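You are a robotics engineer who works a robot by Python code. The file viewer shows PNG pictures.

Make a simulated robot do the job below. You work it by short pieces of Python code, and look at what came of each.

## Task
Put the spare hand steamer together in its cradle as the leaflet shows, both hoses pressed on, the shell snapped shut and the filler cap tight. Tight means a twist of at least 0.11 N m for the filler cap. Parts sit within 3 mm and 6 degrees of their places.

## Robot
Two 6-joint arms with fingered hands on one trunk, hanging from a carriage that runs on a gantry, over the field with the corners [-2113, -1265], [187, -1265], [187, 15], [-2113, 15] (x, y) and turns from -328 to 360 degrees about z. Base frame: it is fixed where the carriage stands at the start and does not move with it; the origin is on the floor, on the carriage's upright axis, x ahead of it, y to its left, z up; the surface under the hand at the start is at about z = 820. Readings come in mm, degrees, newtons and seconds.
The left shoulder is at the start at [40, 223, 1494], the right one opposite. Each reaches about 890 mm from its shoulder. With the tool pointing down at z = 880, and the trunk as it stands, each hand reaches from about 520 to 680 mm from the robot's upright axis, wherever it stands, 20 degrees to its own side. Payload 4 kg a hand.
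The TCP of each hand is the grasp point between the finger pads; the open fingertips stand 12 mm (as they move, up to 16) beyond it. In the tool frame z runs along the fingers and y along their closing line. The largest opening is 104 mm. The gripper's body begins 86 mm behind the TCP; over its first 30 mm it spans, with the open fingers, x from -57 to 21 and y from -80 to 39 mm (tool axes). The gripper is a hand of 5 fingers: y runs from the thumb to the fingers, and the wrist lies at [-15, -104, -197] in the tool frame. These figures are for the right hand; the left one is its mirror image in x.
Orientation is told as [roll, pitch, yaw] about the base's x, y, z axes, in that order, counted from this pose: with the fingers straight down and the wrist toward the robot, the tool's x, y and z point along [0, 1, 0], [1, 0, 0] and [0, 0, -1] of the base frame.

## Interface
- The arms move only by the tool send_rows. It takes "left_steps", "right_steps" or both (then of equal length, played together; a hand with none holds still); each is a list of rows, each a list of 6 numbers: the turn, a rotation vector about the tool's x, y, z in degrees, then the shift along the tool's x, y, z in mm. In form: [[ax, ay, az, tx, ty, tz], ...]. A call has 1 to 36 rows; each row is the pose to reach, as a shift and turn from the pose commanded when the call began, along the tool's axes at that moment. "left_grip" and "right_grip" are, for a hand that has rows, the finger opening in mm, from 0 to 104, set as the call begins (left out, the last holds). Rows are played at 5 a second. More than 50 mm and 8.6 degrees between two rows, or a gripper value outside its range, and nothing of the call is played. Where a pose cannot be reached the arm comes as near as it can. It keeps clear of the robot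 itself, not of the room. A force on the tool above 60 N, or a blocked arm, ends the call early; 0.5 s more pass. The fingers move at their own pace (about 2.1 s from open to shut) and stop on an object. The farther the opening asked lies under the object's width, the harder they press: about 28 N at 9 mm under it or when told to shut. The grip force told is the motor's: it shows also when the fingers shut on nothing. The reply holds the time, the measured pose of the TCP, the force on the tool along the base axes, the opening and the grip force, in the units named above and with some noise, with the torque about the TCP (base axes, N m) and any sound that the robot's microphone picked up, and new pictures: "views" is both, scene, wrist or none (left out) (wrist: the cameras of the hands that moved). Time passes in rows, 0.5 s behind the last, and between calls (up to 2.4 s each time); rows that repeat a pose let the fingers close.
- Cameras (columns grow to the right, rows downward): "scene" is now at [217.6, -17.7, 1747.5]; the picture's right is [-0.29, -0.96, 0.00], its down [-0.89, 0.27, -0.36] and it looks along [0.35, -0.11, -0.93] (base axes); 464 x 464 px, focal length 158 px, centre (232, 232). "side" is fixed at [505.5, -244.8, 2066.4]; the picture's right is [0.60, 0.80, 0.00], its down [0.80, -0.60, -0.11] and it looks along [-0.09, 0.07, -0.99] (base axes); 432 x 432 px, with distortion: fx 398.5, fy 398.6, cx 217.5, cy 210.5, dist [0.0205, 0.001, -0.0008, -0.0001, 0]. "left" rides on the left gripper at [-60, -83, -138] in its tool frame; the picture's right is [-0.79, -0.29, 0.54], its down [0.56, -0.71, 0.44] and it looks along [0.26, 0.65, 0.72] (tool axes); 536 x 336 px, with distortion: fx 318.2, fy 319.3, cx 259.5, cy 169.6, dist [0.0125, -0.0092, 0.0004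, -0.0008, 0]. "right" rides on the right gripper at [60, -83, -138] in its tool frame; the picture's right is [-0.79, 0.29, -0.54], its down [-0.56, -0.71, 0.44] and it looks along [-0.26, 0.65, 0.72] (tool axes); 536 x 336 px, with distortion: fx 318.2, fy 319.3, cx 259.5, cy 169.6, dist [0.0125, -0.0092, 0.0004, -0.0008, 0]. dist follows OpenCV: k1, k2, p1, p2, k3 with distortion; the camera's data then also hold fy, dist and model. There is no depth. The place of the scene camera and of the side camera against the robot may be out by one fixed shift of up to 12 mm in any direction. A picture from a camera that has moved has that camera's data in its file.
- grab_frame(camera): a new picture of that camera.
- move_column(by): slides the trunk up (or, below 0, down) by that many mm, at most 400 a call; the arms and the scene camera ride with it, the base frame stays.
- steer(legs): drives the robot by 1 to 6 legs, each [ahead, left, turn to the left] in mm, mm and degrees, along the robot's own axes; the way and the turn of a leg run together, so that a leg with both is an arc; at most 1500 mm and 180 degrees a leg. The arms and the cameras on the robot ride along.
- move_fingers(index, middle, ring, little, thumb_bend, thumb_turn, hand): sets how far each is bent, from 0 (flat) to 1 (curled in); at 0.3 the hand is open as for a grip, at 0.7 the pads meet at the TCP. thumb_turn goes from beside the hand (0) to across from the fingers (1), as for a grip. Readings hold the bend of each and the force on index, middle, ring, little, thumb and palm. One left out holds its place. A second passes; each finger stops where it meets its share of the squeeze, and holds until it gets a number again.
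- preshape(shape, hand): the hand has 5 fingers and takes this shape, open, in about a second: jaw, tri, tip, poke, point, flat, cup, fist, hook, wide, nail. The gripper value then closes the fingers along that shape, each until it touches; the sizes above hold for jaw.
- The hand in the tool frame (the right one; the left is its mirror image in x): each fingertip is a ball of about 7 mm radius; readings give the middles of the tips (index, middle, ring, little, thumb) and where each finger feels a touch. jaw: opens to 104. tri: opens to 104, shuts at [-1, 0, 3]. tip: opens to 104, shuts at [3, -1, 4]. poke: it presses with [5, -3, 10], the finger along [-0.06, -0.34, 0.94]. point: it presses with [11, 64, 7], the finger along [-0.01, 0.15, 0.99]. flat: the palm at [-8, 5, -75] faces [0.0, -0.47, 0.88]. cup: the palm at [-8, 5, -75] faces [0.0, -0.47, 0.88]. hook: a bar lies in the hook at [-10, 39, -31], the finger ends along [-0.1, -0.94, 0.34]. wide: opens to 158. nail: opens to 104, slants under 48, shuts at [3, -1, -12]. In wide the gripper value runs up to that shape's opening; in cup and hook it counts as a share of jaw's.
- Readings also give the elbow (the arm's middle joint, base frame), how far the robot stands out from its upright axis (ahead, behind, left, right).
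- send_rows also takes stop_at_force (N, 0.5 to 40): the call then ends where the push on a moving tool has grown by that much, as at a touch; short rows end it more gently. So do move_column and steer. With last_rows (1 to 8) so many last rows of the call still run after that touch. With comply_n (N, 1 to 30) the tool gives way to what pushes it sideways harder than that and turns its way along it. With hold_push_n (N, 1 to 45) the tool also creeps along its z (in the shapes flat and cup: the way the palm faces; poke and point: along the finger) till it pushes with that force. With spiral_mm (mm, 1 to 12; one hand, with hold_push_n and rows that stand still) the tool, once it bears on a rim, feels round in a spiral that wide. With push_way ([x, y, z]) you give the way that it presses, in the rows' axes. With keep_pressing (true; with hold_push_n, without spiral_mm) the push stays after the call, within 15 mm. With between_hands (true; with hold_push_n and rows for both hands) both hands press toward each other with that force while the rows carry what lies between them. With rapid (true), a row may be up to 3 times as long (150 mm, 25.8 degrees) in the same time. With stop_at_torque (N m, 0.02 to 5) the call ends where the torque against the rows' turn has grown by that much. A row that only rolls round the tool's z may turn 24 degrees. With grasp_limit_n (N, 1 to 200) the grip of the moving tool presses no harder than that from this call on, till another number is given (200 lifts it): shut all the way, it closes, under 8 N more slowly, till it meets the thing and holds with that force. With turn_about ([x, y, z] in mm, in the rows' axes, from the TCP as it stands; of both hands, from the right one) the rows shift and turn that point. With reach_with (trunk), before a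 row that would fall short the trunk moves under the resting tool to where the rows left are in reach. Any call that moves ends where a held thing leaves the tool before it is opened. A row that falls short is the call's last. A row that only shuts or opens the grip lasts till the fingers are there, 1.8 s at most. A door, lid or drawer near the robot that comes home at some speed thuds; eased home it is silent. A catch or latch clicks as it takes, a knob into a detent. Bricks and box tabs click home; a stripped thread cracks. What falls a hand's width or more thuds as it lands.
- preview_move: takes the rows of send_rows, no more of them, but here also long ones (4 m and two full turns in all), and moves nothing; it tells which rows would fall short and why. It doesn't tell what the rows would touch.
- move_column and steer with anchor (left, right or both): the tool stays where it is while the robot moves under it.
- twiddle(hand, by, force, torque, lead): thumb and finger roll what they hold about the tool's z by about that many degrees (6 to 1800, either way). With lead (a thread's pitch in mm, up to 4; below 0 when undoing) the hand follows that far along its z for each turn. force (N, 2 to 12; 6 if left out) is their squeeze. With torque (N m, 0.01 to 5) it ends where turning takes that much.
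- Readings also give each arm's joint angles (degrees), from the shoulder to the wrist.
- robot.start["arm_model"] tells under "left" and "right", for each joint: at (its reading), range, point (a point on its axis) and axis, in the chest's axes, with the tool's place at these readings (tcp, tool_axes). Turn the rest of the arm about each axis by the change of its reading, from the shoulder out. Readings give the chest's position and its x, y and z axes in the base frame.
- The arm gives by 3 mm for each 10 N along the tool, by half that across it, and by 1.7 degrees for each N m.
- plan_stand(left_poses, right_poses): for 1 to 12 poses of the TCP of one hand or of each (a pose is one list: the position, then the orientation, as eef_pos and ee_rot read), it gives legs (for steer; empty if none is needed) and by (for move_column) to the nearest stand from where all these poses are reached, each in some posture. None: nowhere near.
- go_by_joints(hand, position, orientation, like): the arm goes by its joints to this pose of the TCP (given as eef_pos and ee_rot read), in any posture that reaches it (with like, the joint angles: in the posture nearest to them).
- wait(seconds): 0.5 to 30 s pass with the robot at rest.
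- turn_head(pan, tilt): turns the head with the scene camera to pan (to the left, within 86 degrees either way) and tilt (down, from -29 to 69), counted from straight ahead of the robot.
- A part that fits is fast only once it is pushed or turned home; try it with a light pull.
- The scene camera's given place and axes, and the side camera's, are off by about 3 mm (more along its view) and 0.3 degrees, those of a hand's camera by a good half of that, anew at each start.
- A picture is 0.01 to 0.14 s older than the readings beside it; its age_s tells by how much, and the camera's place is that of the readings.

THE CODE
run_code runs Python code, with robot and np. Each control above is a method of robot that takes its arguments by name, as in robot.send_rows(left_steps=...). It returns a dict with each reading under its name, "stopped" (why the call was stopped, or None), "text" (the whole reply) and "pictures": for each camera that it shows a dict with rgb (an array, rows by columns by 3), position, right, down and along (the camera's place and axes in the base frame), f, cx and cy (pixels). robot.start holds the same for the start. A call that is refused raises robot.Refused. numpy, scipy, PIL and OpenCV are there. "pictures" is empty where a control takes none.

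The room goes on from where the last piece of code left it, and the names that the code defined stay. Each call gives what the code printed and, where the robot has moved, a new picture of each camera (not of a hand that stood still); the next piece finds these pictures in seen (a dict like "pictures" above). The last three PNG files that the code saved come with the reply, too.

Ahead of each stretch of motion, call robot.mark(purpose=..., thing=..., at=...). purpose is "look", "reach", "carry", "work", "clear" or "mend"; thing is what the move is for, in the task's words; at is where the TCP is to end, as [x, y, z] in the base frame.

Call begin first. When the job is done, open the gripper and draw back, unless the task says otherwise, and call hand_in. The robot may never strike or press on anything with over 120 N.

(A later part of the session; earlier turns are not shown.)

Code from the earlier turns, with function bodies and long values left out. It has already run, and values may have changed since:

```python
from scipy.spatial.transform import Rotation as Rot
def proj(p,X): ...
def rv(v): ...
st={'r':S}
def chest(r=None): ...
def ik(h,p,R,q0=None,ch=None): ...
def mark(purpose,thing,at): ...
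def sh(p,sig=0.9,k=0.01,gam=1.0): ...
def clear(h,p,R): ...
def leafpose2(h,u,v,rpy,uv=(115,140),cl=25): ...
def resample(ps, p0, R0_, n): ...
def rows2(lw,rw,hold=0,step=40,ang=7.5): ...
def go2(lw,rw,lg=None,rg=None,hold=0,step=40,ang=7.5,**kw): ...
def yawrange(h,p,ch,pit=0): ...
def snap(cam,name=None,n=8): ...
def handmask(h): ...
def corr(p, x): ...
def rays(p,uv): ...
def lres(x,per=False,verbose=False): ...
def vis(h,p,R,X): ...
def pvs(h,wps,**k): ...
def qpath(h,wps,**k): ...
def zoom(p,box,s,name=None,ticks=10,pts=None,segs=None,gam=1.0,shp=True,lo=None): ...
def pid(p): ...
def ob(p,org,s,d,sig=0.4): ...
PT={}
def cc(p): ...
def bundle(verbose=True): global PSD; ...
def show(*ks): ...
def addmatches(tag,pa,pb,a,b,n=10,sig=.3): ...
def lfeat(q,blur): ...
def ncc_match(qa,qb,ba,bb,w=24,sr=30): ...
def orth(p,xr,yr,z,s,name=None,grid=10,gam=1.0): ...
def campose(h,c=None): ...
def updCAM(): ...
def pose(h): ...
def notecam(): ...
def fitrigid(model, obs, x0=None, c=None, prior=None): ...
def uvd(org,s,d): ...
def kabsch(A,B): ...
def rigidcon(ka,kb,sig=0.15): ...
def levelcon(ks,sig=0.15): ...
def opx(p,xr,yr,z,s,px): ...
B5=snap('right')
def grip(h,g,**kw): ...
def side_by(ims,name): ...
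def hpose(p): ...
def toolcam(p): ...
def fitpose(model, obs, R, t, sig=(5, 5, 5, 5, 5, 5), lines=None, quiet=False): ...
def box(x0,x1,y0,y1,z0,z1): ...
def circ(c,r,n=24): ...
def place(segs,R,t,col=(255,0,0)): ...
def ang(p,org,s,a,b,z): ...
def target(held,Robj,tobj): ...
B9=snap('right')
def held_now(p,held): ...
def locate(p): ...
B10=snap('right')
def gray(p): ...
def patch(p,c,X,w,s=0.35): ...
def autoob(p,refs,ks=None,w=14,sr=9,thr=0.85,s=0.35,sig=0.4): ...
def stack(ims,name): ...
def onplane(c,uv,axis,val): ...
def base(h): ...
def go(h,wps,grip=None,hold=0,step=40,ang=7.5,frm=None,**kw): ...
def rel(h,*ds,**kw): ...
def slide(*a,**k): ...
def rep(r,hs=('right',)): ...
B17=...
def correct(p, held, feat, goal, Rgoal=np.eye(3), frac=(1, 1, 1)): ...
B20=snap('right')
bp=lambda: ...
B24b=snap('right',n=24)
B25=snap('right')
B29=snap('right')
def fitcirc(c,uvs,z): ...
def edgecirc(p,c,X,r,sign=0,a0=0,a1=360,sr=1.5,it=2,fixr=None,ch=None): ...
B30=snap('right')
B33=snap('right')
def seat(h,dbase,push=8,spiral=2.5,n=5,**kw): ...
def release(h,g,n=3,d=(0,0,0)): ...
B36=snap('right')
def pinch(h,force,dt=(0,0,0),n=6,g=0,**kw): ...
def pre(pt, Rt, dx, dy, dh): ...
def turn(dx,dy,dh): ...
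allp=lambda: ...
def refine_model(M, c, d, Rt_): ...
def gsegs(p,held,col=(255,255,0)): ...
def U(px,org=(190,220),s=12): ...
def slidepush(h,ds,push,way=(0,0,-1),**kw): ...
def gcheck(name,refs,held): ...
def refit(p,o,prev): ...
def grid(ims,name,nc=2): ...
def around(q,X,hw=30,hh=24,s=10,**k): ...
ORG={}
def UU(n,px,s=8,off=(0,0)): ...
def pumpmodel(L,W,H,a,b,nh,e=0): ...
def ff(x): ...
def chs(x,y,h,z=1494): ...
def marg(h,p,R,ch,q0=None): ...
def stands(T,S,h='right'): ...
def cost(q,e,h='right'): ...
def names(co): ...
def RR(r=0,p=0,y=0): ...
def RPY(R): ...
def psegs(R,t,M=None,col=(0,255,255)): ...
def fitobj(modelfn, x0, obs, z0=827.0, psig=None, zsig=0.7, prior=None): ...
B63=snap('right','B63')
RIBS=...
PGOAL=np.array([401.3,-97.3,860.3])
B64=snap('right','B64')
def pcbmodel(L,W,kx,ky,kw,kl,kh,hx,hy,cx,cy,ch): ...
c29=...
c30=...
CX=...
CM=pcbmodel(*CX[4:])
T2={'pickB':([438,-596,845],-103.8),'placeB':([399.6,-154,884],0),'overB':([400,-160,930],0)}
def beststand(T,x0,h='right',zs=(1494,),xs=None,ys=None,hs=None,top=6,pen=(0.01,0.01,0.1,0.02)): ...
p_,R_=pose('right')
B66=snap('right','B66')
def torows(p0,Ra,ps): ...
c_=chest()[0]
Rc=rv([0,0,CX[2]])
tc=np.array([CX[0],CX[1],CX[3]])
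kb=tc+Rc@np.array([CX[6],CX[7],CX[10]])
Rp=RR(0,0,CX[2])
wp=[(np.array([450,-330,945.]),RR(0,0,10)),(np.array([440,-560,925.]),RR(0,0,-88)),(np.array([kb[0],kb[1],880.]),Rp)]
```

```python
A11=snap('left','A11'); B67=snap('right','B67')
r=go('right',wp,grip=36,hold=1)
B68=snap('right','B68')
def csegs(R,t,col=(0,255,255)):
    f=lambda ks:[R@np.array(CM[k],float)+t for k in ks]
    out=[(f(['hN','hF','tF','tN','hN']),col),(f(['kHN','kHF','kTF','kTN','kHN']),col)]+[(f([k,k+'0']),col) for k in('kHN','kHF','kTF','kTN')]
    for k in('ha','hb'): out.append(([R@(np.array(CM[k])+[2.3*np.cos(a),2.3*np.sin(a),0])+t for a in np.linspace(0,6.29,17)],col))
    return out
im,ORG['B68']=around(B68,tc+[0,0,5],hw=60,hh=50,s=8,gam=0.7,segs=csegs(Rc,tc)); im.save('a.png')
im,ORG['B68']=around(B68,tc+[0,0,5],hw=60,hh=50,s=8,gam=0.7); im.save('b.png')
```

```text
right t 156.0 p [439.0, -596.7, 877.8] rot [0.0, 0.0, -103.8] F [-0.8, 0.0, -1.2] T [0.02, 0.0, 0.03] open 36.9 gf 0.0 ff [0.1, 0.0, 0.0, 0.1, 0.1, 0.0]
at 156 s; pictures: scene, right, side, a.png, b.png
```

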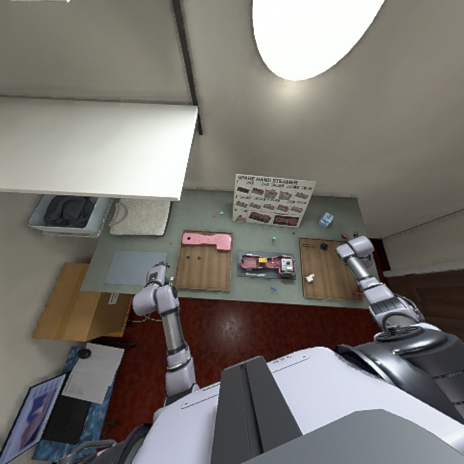

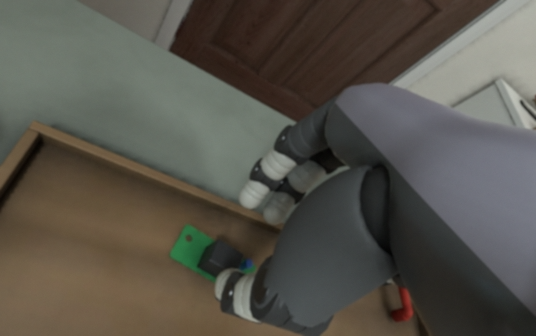

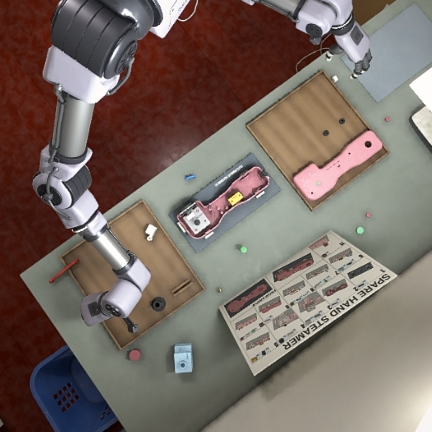

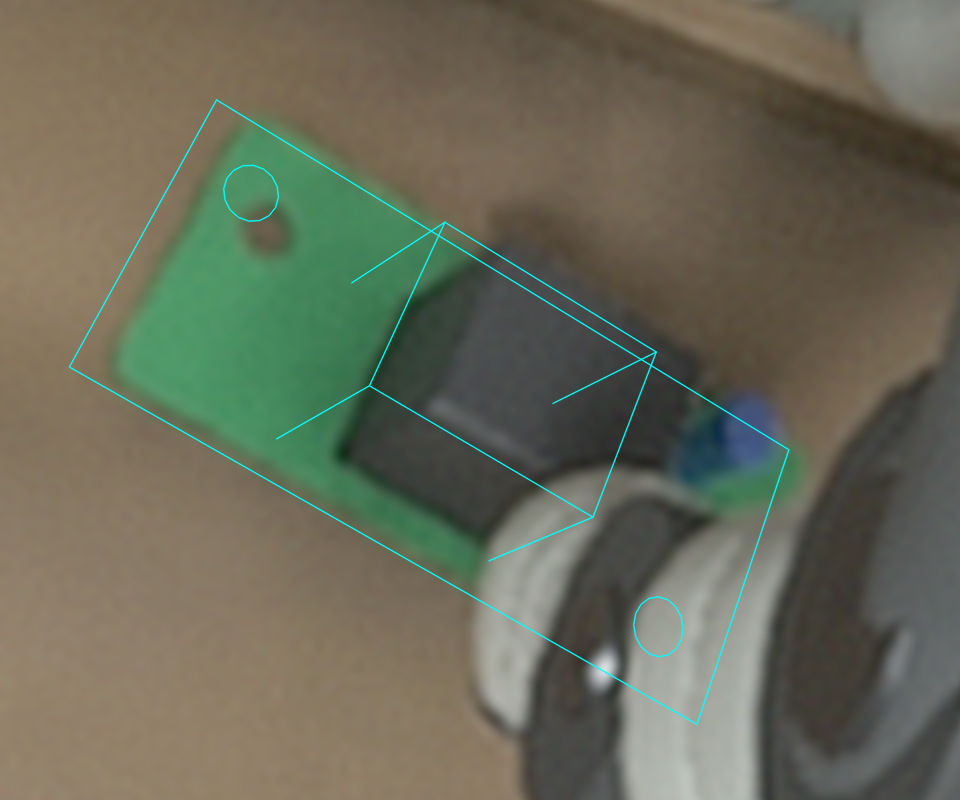

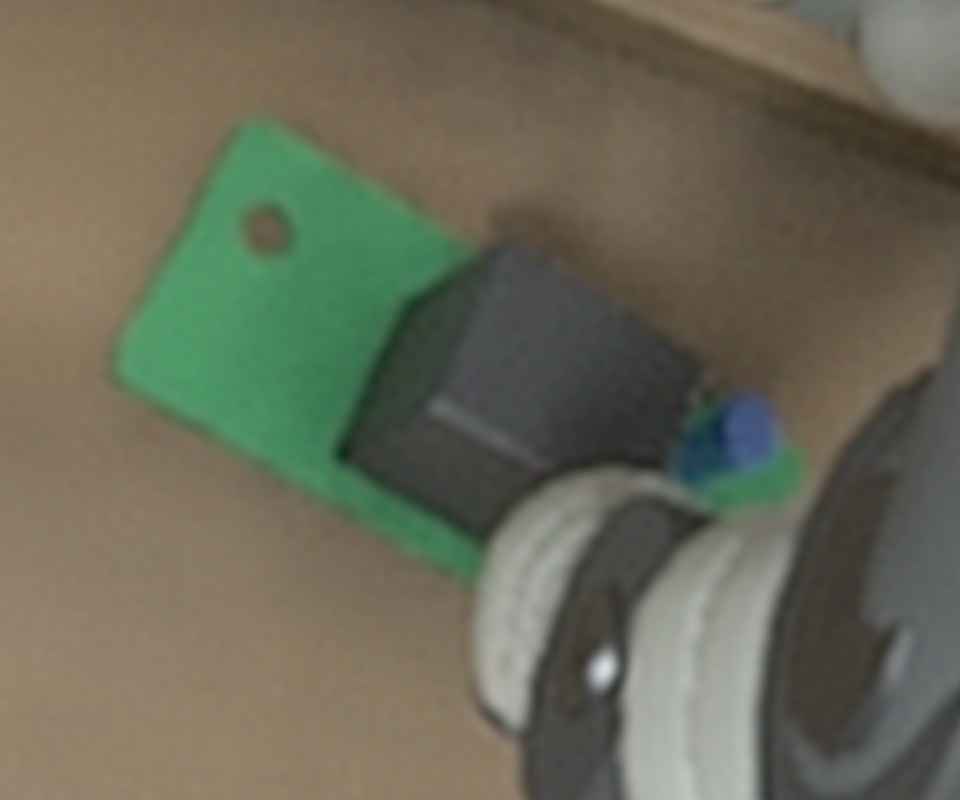

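```python
def pcbmodel(L,W,kx,ky,kw,kl,kh,hx,hy,cx,cy,ch,ax,ay):
    return {'hN':[-W/2,-L/2,0],'hF':[W/2,-L/2,0],'tF':[W/2,L/2,0],'tN':[-W/2,L/2,0],'hb':[-hx,-hy,0],'ha':[ax,ay,0],
      'kHN':[kx-kw/2,ky-kl/2,kh],'kHF':[kx+kw/2,ky-kl/2,kh],'kTF':[kx+kw/2,ky+kl/2,kh],'kTN':[kx-kw/2,ky+kl/2,kh],
      'kHN0':[kx-kw/2,ky-kl/2,0],'kHF0':[kx+kw/2,ky-kl/2,0],'kTF0':[kx+kw/2,ky+kl/2,0],'kTN0':[kx-kw/2,ky+kl/2,0],'cap':[cx,cy,ch]}
c68={k:UU('B68',v,8) for k,v in {'tF':(252,108),'tN':(106,372),'ha':(267,228),'kTN':(428,405),'kTF':(502,241),'kHF':(707,362),'kTN0':(335,457),'kTF0':(412,298),'cap':(752,428),'hF':(815,455)}.items()}
CX=fitobj(pcbmodel,[432,-597,-103,829.5,58,24,-2,0,14,20,17,6,23,6,-20,10,5,23],[(B29,c29),(B30,c30),(B68,c68)],z0=829.5,prior=[10]*14,zsig=1.2)
CM=pcbmodel(*CX[4:])
Rc,tc=fitpose(CM,[(cc(B68),c68)],rv([0,0,CX[2]]),np.array([CX[0],CX[1],CX[3]]),sig=(5,5,.4,.1,.1,5))
kb=tc+Rc@np.array([CX[6],CX[7],CX[10]]); print(kb,Rot.from_matrix(Rc).as_euler('xyz',degrees=True),hpose(B68)[0],pose('right')[0])
im,_=around(B68,np.array([435.24,-597.74,834.5]),hw=60,hh=50,s=8,gam=0.7,segs=csegs(Rc,tc)); im.save('a.png')
```

```text
x [ 433.26 -597.4  -103.88  830.88   58.07   24.18   -2.2     1.19   13.89   18.96   17.87    6.83   23.2     5.98  -17.79    9.63    4.     23.39] +- [0.7 0.6 0.2 0.8 0.4 0.2 0.1 0.2 0.2 0.3 0.2 0.3 0.4 0.2 0.3 0.3 0.3 0.4] rms px 0.35 max 1.0
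cam shifts [[-0.2, 0.6, 0.2, -0.1, -0.0, -0.0], [-0.2, -0.1, -0.1, 0.0, -0.0, -0.0], [-0.3, -0.1, -0.1, -0.0, -0.0, 0.0]]
fit [-0.49 -0.17  0.02 -0.02  0.01  0.12] +- [0.18 0.16 0.36 0.1  0.1  0.24] res px [-0.1  0.   0.4  0.2 -0.   0.   0.5 -0.3  0.3 -0.3 -0.3 -0.  -0.4 -0.1 -1.   0.3 -0.1  0.3  0.4 -0. ]
[ 434.45 -595.7   848.76] [  -0.     -0.02 -103.76] [ 438.28 -597.69  879.42] [ 438.64 -597.19  878.61]
at 156 s; pictures: a.png
```

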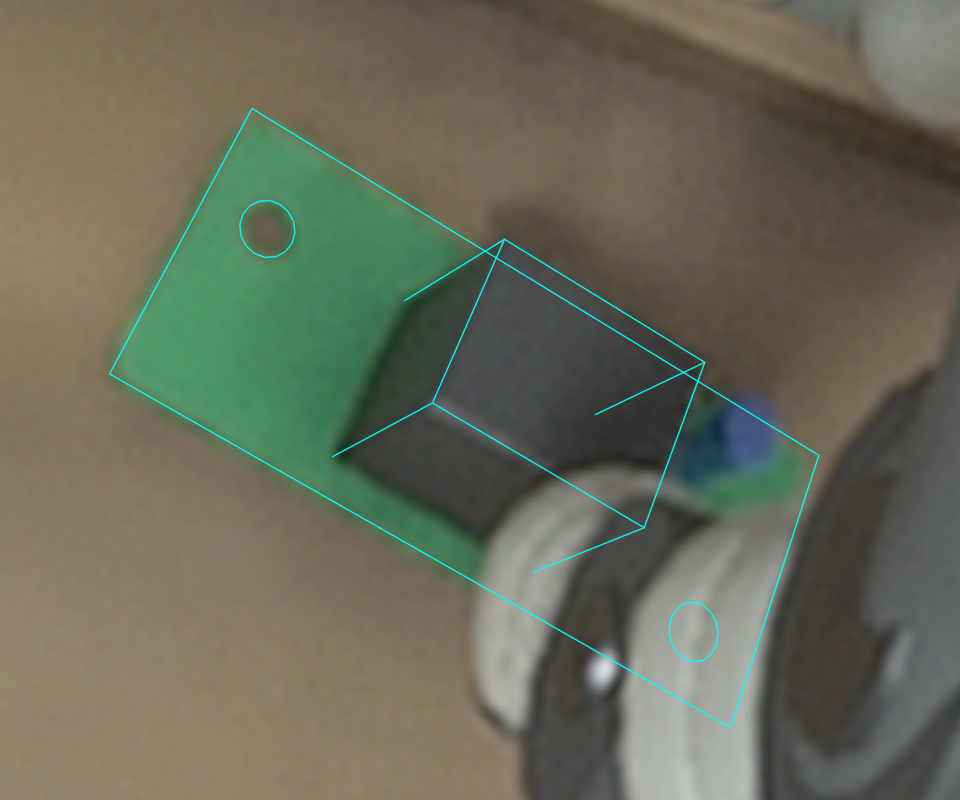

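```python
Rp=RR(0,0,-103.8); tp=np.array([kb[0],kb[1],847.2])+1.7*Rp[:,0]+(pose('right')[0]-hpose(B68)[0])*[1,1,0]*0.5
r=go('right',[(tp+[0,0,14],Rp),(tp,Rp)],grip=30,hold=1,step=20)
B69=snap('right','B69')
im,ORG['B69']=around(B69,tc+[0,0,5],hw=60,hh=50,s=8,gam=0.7,segs=csegs(Rc,tc)); im.save('a.png'); print(tp,hpose(B69)[0])
```

```text
right t 157.1 p [434.3, -597.4, 848.2] rot [0.0, -0.1, -103.7] F [0.0, -1.2, -1.3] T [0.01, 0.0, 0.01] open 27.1 gf 0.0 ff [0.0, 0.1, 0.0, 0.0, 0.1, 0.0]
[ 436.28 -595.86  847.2 ] [ 435.24 -596.1   849.38]
at 157 s; pictures: scene, right, side, a.png
```

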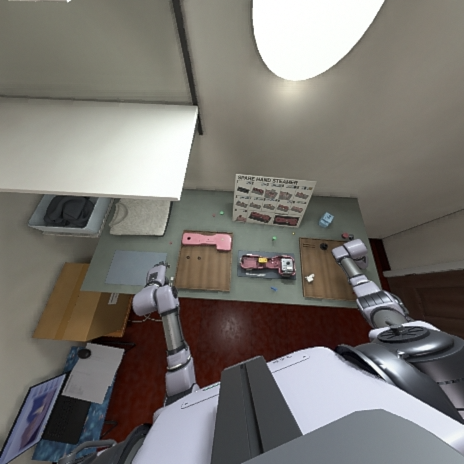

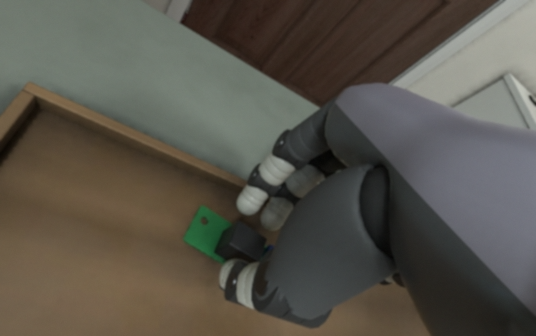

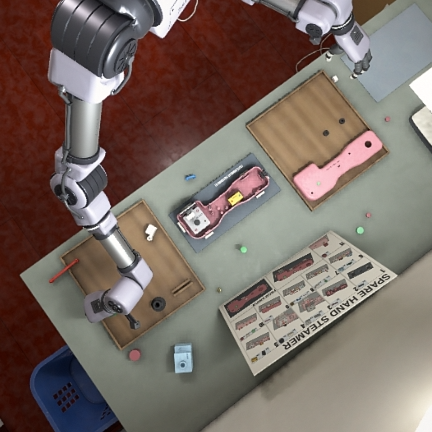

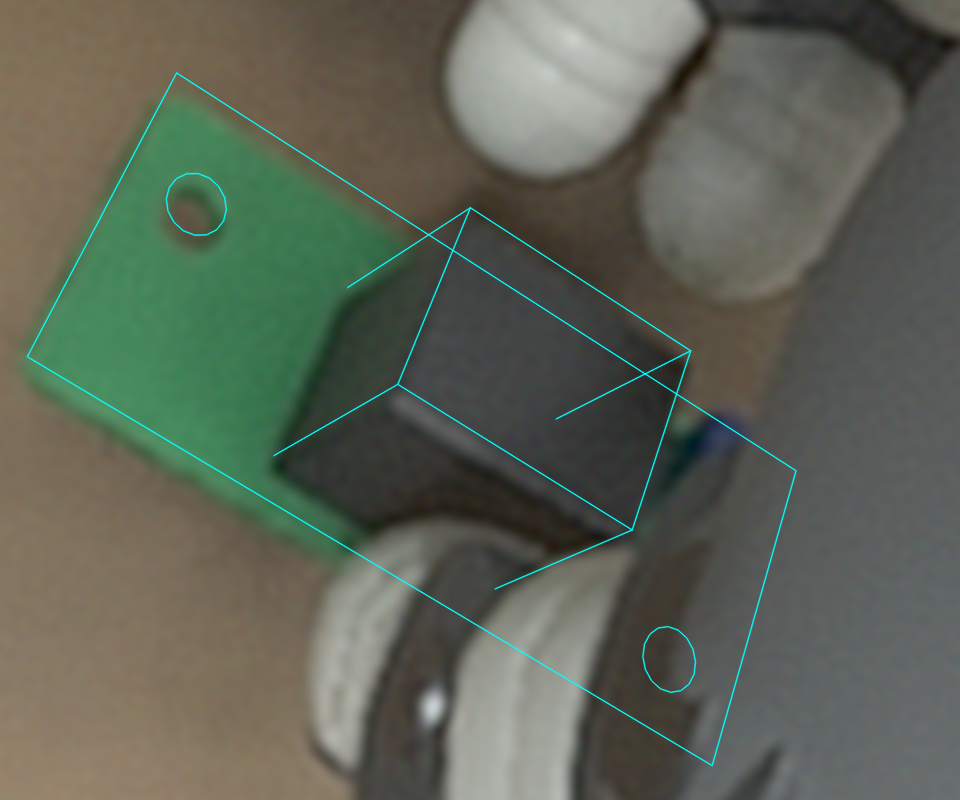

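```python
r=pinch('right',16,dt=(1.2,-0.5,1.8),n=5)
print(r['right_touch'])
```

```text
right t 158.6 p [436.6, -596.0, 847.7] rot [0.0, -0.1, -103.8] F [0.1, -0.2, -0.6] T [0.0, 0.05, 0.04] open 10.3 gf 16.3 ff [8.6, 6.6, 0.0, 0.0, 15.2, 0.1]
  tips [[5.6, 10.9, 4.1], [-9.8, 11.8, 3.3], [-26.3, -7.8, -59.0], [-41.7, -9.4, -65.4], [-0.6, -13.1, 3.1]]
[[6.9, 7.4, 4.4], [-10.4, 6.6, 2.7], None, None, [-0.3, -7.6, 2.3]]
at 159 s; pictures: scene, right, side
```

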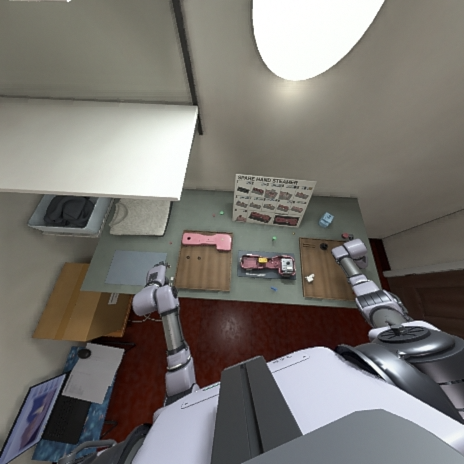

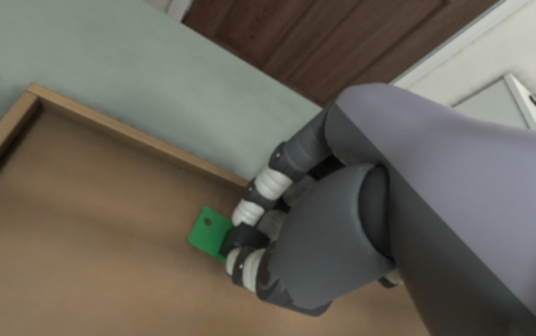

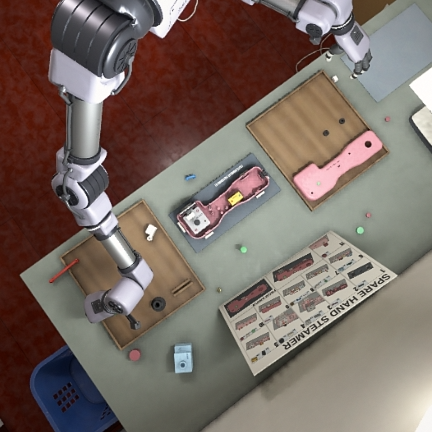

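```python
B70=snap('right','B70')
mark('carry','circuit board',[400.5,-153.6,883.5])
p_,R_=pose('right')
wp=[(p_+[0,0,40],R_),(np.array([425,-440,945.]),RR(0,0,-68)),(np.array([402,-190,940.]),RR(0,0,-7)),(np.array([400.6,-153.6,925.]),RR(0,0,0)),(np.array([400.6,-153.6,898.]),RR(0,0,0),14)]
print(pvs('right',wp))
r=go('right',wp,hold=1)
B71=snap('right','B71')
autoob(B71,[B9,B10,B24b,B25])
zoom(cc(B71),(130,160,290,330),5,'a.png',gam=0.7,pts={k:PT[k] for k in PT if k.startswith(('c_','cr'))})
side_by([zoom(B70,(180,195,280,275),7,gam=0.6),zoom(B71,(180,195,280,275),7,gam=0.6)],'b.png')
```

```text
every row is in reach
right t 162.8 p [400.7, -152.1, 897.4] rot [-0.1, 0.1, 0.0] F [0.7, 0.0, -0.4] T [-0.06, -0.03, -0.02] open 9.8 gf 15.7 ff [8.7, 6.1, 0.0, 0.0, 14.8, 0.1]
matched []
at 163 s; pictures: scene, right, side, a.png, b.png
```

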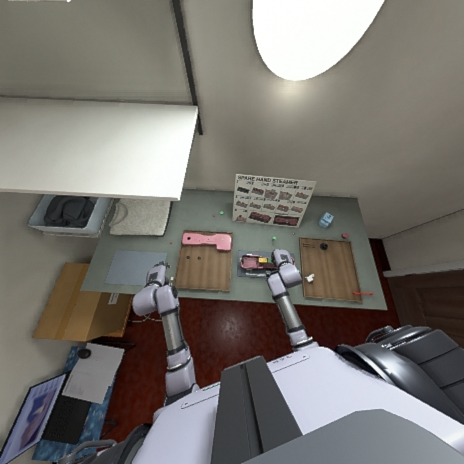

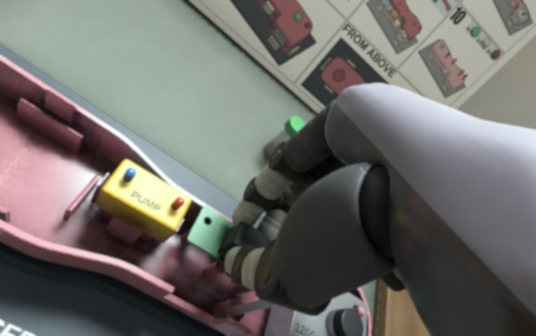

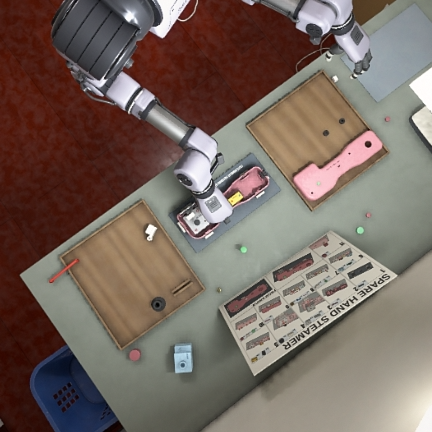

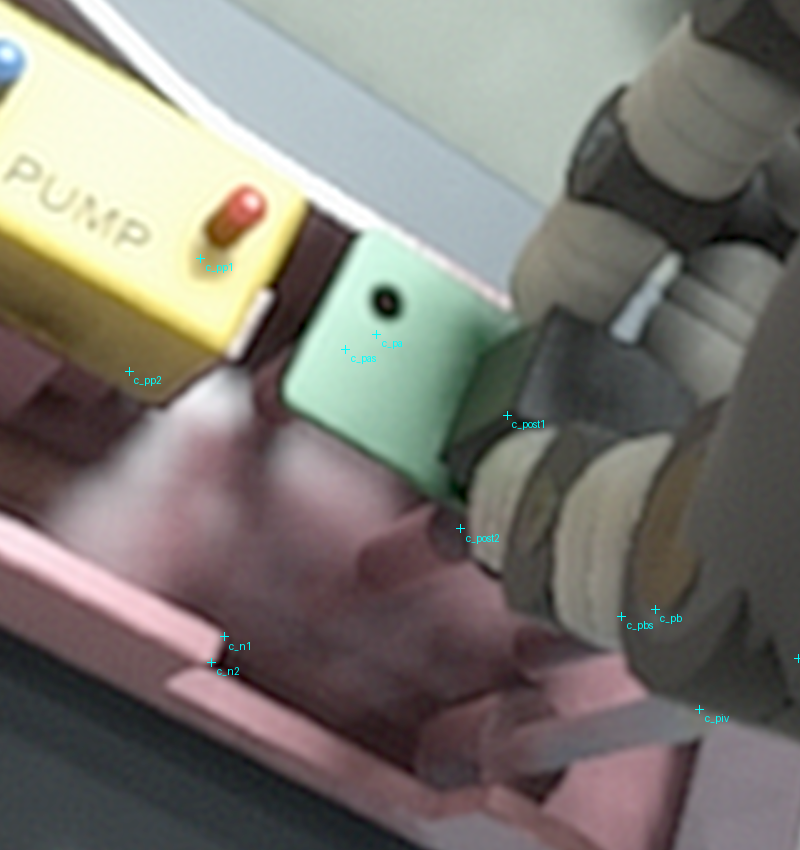

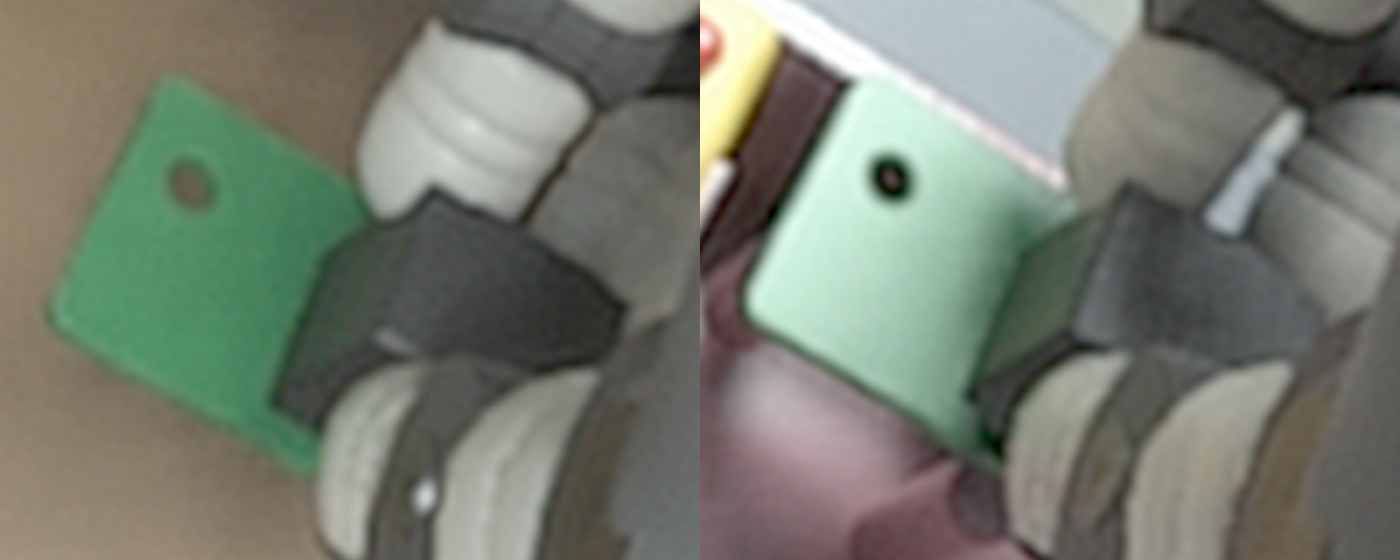

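```python
ORG['h']=(180,195)
c70={k:UU('h',v,7) for k,v in {'tF':(168,65),'tN':(40,320),'ha':(191,184),'kTF':(437,185),'kHF':(632,312),'kTN0':(267,405),'kTF0':(330,248),'kTN':(372,338)}.items()}
c71={k:UU('h',v,7,(700,0)) for k,v in {'tF':(867,62),'tN':(738,316),'ha':(890,179),'kTF':(1131,181),'kHF':(1327,308),'kTN0':(964,398),'kTF0':(1030,243),'kTN':(1070,335)}.items()}
t_,R_=hpose(B70); H0=(R_.T@Rc,R_.T@(tc-t_))
CH0=fitpose(CM,[(toolcam(B70),c70)],H0[0],H0[1],sig=(2,2,0.8,.7,.7,3))
CH=fitpose(CM,[(toolcam(B71),c71)],CH0[0],CH0[1],sig=(.4,.4,0.3,1,1,1))
print(CH[1],CH0[1])
zoom(cc(B71),(0,130,380,336),3,'a.png',gam=0.7,segs=RIBS,pts={k:PT[k] for k in PT if k.startswith(('c_','cr','b_','t_'))})
print([k for k in PT])
```

```text
fit [ 0.26 -0.62 -0.2  -0.05 -0.39 -0.52] +- [0.21 0.37 0.58 0.51 0.49 0.46] res px [ 0.6 -0.1  0.4 -0.   0.  -0.4 -0.2 -0.3  0.1 -0.6 -0.7  0.  -0.6  0.9  0.2  0.6]
fit [ 0.23  0.28  0.02 -0.31 -0.44  0.1 ] +- [0.15 0.22 0.27 0.55 0.51 0.42] res px [ 0.5 -0.2  0.3 -0.  -0.1 -0.2  0.1 -0.3  0.4 -0.6 -0.5  0.4 -0.8  1.  -0.2  0.4]
[-3.26  0.47 15.5 ] [-3.49  0.2  15.48]
['L03_169', 'L03_2', 'L03_197', 'L03_29', 'L03_114', 'L03_104', 'L03_0', 'L03_110', 'L03_119', 'L03_174', 'L05_61', 'L05_26', 'L05_80', 'L05_83', 'L05_0', 'L05_96', 'L05_21', 'L05_33', 'L05_93', 'L05_14', 'L06_16', 'L06_0', 'L06_30', 'L06_9', 'L06_18', 'L06_23', 'L06_6', 'L06_5', 'L06_22', 'L06_14', 'L13_8', 'L13_15', 'L13_17', 'L13_19', 'L13_0', 'L13_4', 'L13_31', 'L13_27', 'L13_11', 'L13_1', 'L14_9', 'L14_0', 'L14_30', 'L14_14', 'L14_20', 'L14_6', 'L14_13', 'L14_2', 'L14_24', 'L14_18', 'L16_9', 'L16_222', 'L16_217', 'L16_15', 'L16_175', 'L16_65', 'L16_95', 'L16_139', 'L16_225', 'L16_2', 'L24_1', 'L24_2', 'L24_18', 'L24_3', 'L24_7', 'L24_23', 'L24_10', 'L24_15', 'L24_17', 'L24_14',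 'L35_0', 'L35_20', 'L35_9', 'L35_15', 'L35_16', 'L35_12', 'L35_18', 'L35_4', 'L35_14', 'L35_21', 'L36_8', 'L36_22', 'L36_44', 'L36_19', 'L36_38', 'L36_37', 'L36_16', 'L36_0', 'L36_2', 'L36_35', 'L46_30', 'L46_17', 'L46_0', 'L46_5', 'L46_26', 'L46_10', 'L46_16', 'L46_7', 'L46_15', 'L46_2', 'Lb2_2', 'Lb2_3', 'Lb2_1', 'Lb2_0', 'Ls0_19', 'Ls0_0', 'Ls0_16', 'Ls0_13', 'Ls0_15', 'Ls0_5', 'Ls0_7', 'Ls0_17', 'Ls2_7', 'Ls2_2', 'Ls2_3', 'Ls2_11', 'Ls2_5', 'Ls2_10', 'Ls2_4', 'Ls2_8', 'Ls6_16', 'Ls6_0', 'Ls6_23', 'Ls6_15', 'Ls6_2', 'Ls6_6', 'Ls6_13', 'Ls6_9', 'Ls4_26', 'Ls4_0', 'Ls4_10', 'Ls4_20', 'Ls4_2', 'Ls4_22', 'Ls4_11', 'Ls4_24', 'lens', 'uh1', 'uh2', 'ush', 'ring1', 'ring2', 'plug1', 'gbtn', 'pm1', 'pm2', 'pm3', 'pm4', 'ph1', 'ph2', 'ph3', 'ph4', 'pt1', 'pt2', 'pt3', 'pt4', 'cr3', 's_post1', 's_post2', 's_pin1', 's_pin2', 's_bos', 's_piv', 's_n1', 's_n2', 's_n3', 's_n4', 's_pp1', 's_pp2', 's_pp4', 's_pp3', 'cr4', 'cr1', 'filt', 'h_post1', 'h_post2', 'h_pin1', 'h_pin2', 'h_bos', 'h_piv', 'c_post1', 'c_post2', 'c_pin1', 'c_pin2', 'c_bos', 'c_bos2', 'c_piv', 'c_pa', 'c_pas', 'c_pb', 'c_pbs', 'c_pp1', 'c_pp2', 'c_pp3', 'c_pp4', 'c_n1', 'c_n2', 'c_fr1', 'c_fr2', 'c_tlN', 'c_tlF', 'c_trN', 'cr2', 'pl_h1', 'pl_h2', 'pl_h3', 'pl_h4', 'pl_h5', 'pl_tL', 'pl_tR', 'fu_FL', 'fu_FR', 'fu_NR', 'fu_NL', 'fu_bNR', 'b_nt', 'b_f1', 'b_plL', 'b_st', 'b_plR', 'g_FL', 'g_FR', 'g_NR', 'g_NL', 'g_kNL', 'g_kNR', 't_S', 't_E', 't_V', 't_C']
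at 163 s; pictures: a.png
```

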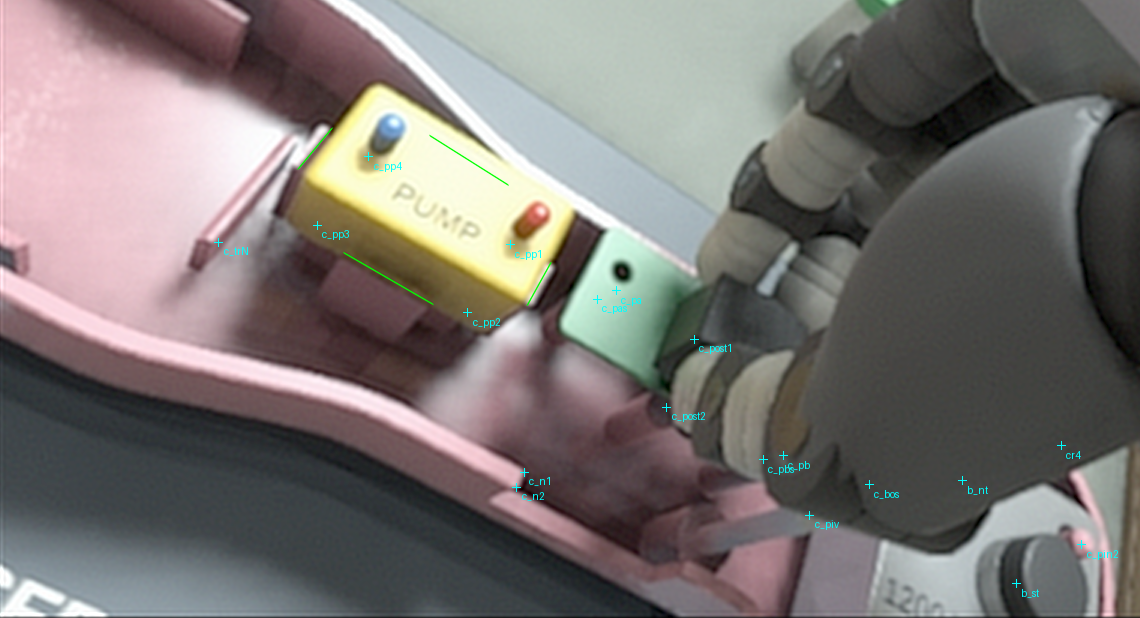

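```python
ob(B71,(130,160),5,{'c_post2':(454,535),'c_n1':(226,633),'c_n2':(213,664)}); ob(B71,(0,130),3,{'c_pin2':(1080,543)},sig=0.8); locate(B71)
pa=np.array([406.0,-133.4]); pb=np.array([394.9,-179.7])
ha=np.array(CM['ha']); hb=np.array(CM['hb']); hm=(ha+hb)/2
yawc=np.degrees(np.arctan2(*(pa-pb)[::-1])-np.arctan2(*(ha-hb)[1::-1])); print(yawc)
CR=rv([0,0,yawc]); CG=np.r_[(pa+pb)/2,867.0]
v=correct(B71,CH,hm,CG+[0,0,9.0],CR)
r=rel('right',v,hold=1)
def ccheck(name,refs):
    p=snap('right',name); autoob(p,refs); Rq,tq=held_now(p,CH)
    print('ha',(Rq@ha+tq).round(1),'hb',(Rq@hb+tq).round(1),Rot.from_matrix(Rq).as_rotvec(degrees=True).round(1))
    zoom(cc(p),(150,190,270,300),8,'a.png',gam=0.7,segs=csegs(Rq,tq)[:1],pts={k:PT[k] for k in PT if k.startswith(('c_','cr'))}); return p
B72=ccheck('B72',[B71])
```

```text
located [ 0.07 -0.15 -0.44 -0.    0.03  0.02] rms 0.72
-0.39523140929145856
part point [ 399.2  -154.01  883.52] turn [ 0.88  0.09 -0.68] shift [ 1.31 -2.78 -7.47]
right t 163.4 p [404.4, -155.3, 891.5] rot [0.9, 0.2, -0.8] F [-0.8, -0.2, 4.2] T [-0.02, 0.04, 0.01] open 9.9 gf 15.5 ff [8.7, 6.2, 0.0, 0.0, 15.7, 0.0]
matched ['c_pin2', 'c_n1', 'c_n2']
located [-0.48  0.04 -0.94 -0.02 -0.01  0.  ] rms 0.44
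ha [ 409.1 -133.5  878. ] hb [ 397.8 -180.   877.9] [ 0.1 -0.1 -0.5]
at 163 s; pictures: scene, right, side, a.png
```

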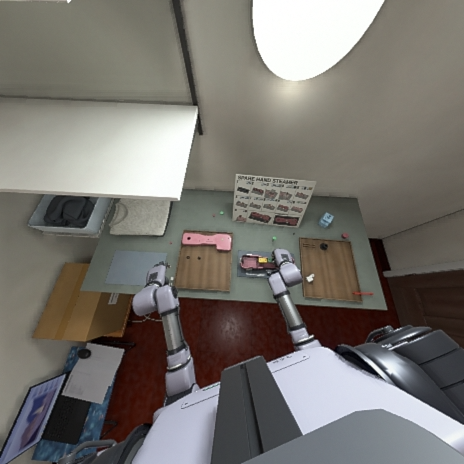

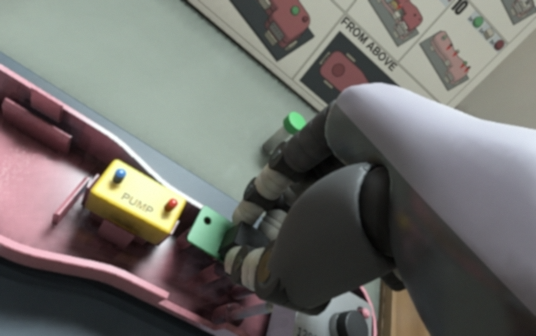

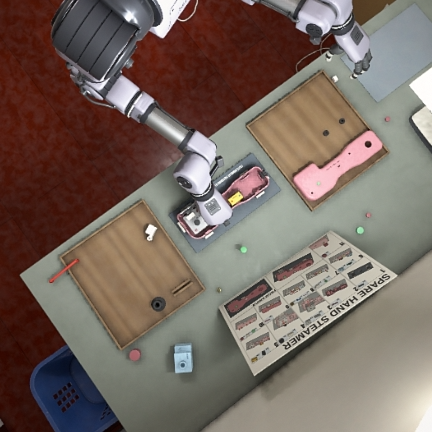

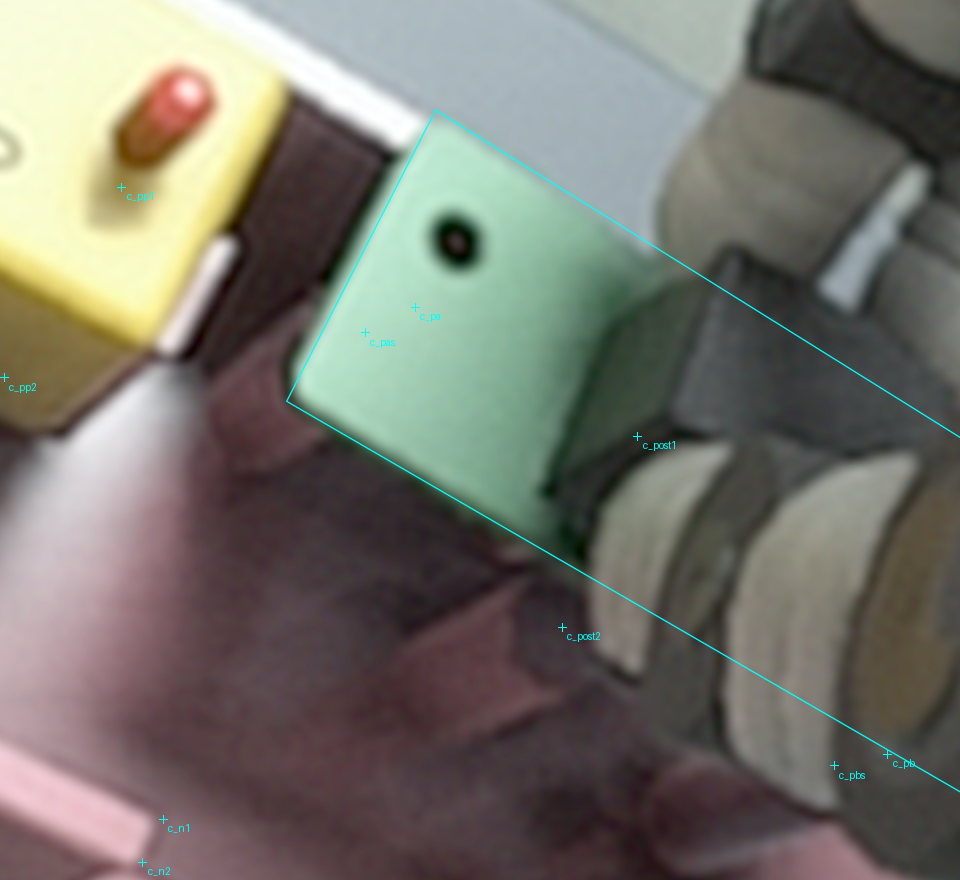

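```python
mark('work','circuit board',[401.3,-155.3,882])
r=slidepush('right',[(-1,0,0.6),(-2,0.1,0.6),(-3,0.2,0.6),(-3.6,0.2,0.6),(-3.6,0.2,0.6),(-3.6,0.2,0.6)],2.5)
B73=ccheck('B73',[B71,B72])
```

```text
right t 164.8 p [399.7, -155.7, 890.9] rot [0.9, 0.3, -0.9] F [-0.6, -0.6, 1.5] T [0.05, 0.02, 0.0] open 9.8 gf 16.3 ff [8.8, 6.2, 0.0, 0.0, 15.1, 0.1]
["right joints allow a turn about the tool's z of: [30.0, -160.0]"]
matched ['c_post2', 'c_pin2', 'c_n1', 'c_n2']
located [-0.27 -1.07 -0.98  0.02  0.03  0.02] rms 0.96
ha [ 404.9 -133.5  876.5] hb [ 393.6 -180.   876.4] [ 0.  -0.  -0.5]
at 165 s; pictures: scene, right, side, a.png
```

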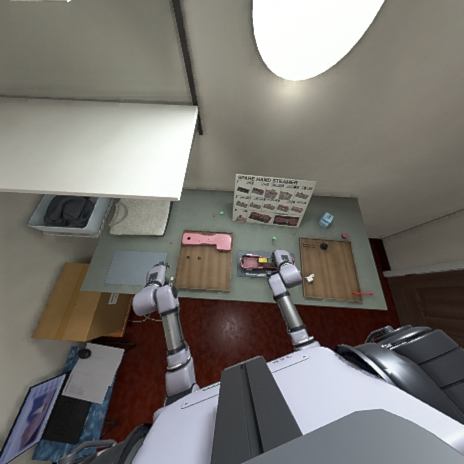

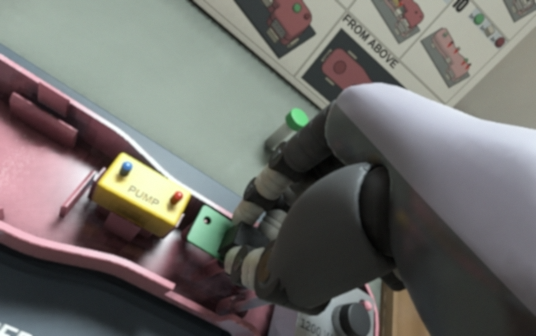

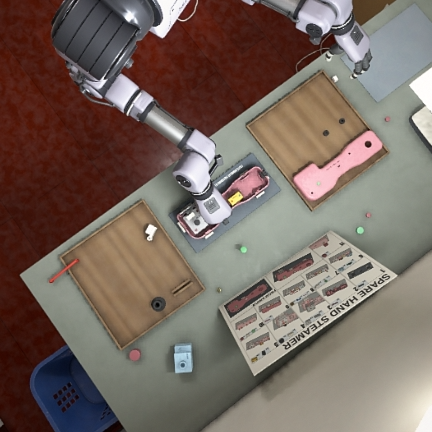

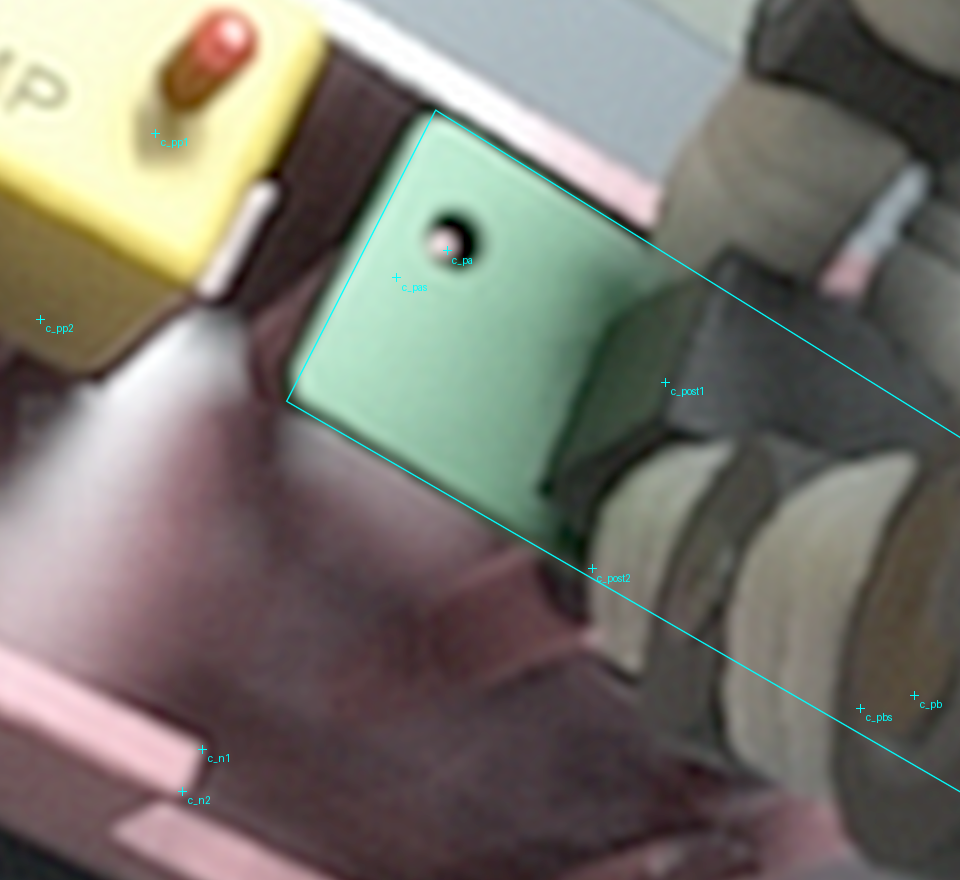

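```python
r=slidepush('right',[(0.6,0,0)]*8,6)
B74=ccheck('B74',[B71,B72,B73])
```

```text
right t 166.6 p [399.7, -154.2, 883.5] rot [0.8, 0.1, -0.8] F [-2.8, 0.3, 5.6] T [0.0, 0.01, 0.01] open 9.7 gf 15.9 ff [8.3, 6.1, 0.1, 0.1, 17.2, 0.1]
["right joints allow a turn about the tool's z of: [30.0, -160.0]"]
matched ['c_post2', 'c_pin2', 'c_n1', 'c_n2']
located [-0.97 -0.31 -1.    0.01 -0.01  0.03] rms 2.77
ha [ 405.2 -132.9  870.1] hb [ 394.  -179.4  870. ] [ 0.  -0.3 -0.4]
at 167 s; pictures: scene, right, side, a.png
```

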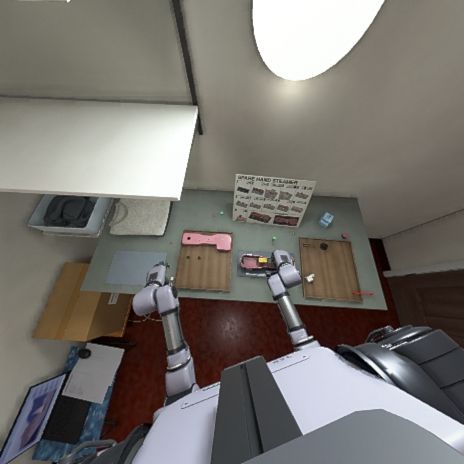

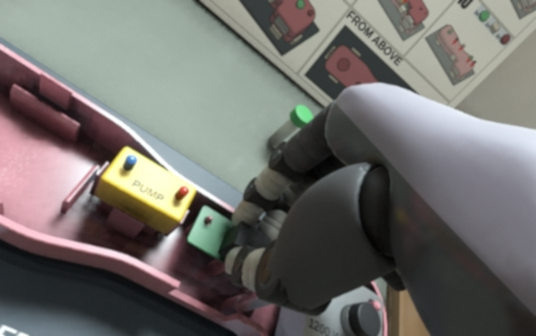

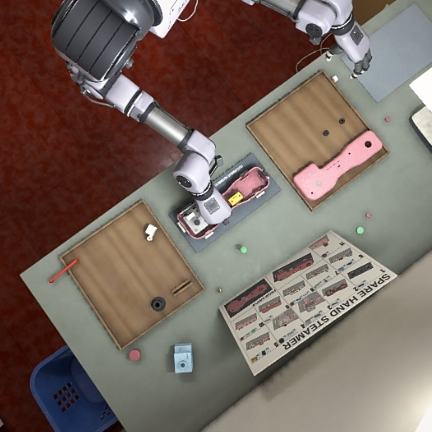

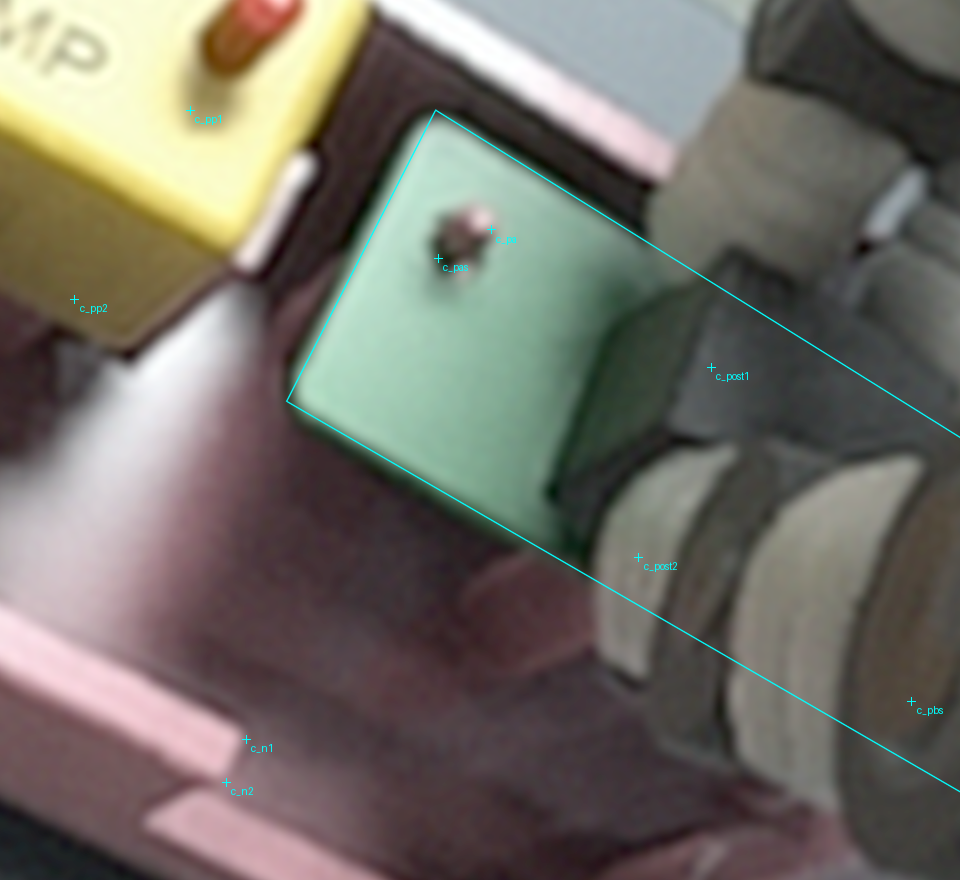

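```python
r=slidepush('right',[(-0.8,0,0)]*4,10)
B75=ccheck('B75',[B71,B72,B73])
def views(X,m=15):
    X=np.array(X,float); out=[]
    for n in [k for k in globals() if k[0] in 'AB' and k[1:2].isdigit()]:
        q=globals()[n]
        if not isinstance(q,dict) or 'rgb' not in q: continue
        c=cc(q)
        if (X-c['position'])@c['along']>0:
            u=proj(c,X)
            uu=u[0] if q['cam']=='right' else 536-u[0]
            if m<u[0]<536-m and m<u[1]<336-m and not (uu>225 and u[1]>85): out.append((n,u.round(0).astype(int).tolist(),(c['position']-X).round(0).astype(int).tolist()))
    for o in out: print(o)
views([690,-510,845],0)
```

```text
right t 167.6 p [399.7, -154.2, 883.1] rot [0.9, -0.1, -0.8] F [-3.0, 0.0, 10.1] T [0.01, -0.05, -0.02] open 9.8 gf 15.6 ff [8.9, 6.5, 0.0, 0.0, 17.9, 0.0]
["right joints allow a turn about the tool's z of: [30.0, -160.0]"]
matched ['c_pin2', 'c_n1', 'c_n2']
located [-0.83  0.34 -1.13 -0.03 -0.02 -0.  ] rms 0.47
ha [ 405.  -132.7  869.6] hb [ 393.8 -179.2  869.5] [ 0.  -0.4 -0.5]
('B40', [292, 27], [-382, 147, 193])
at 168 s; pictures: scene, side, a.png
```

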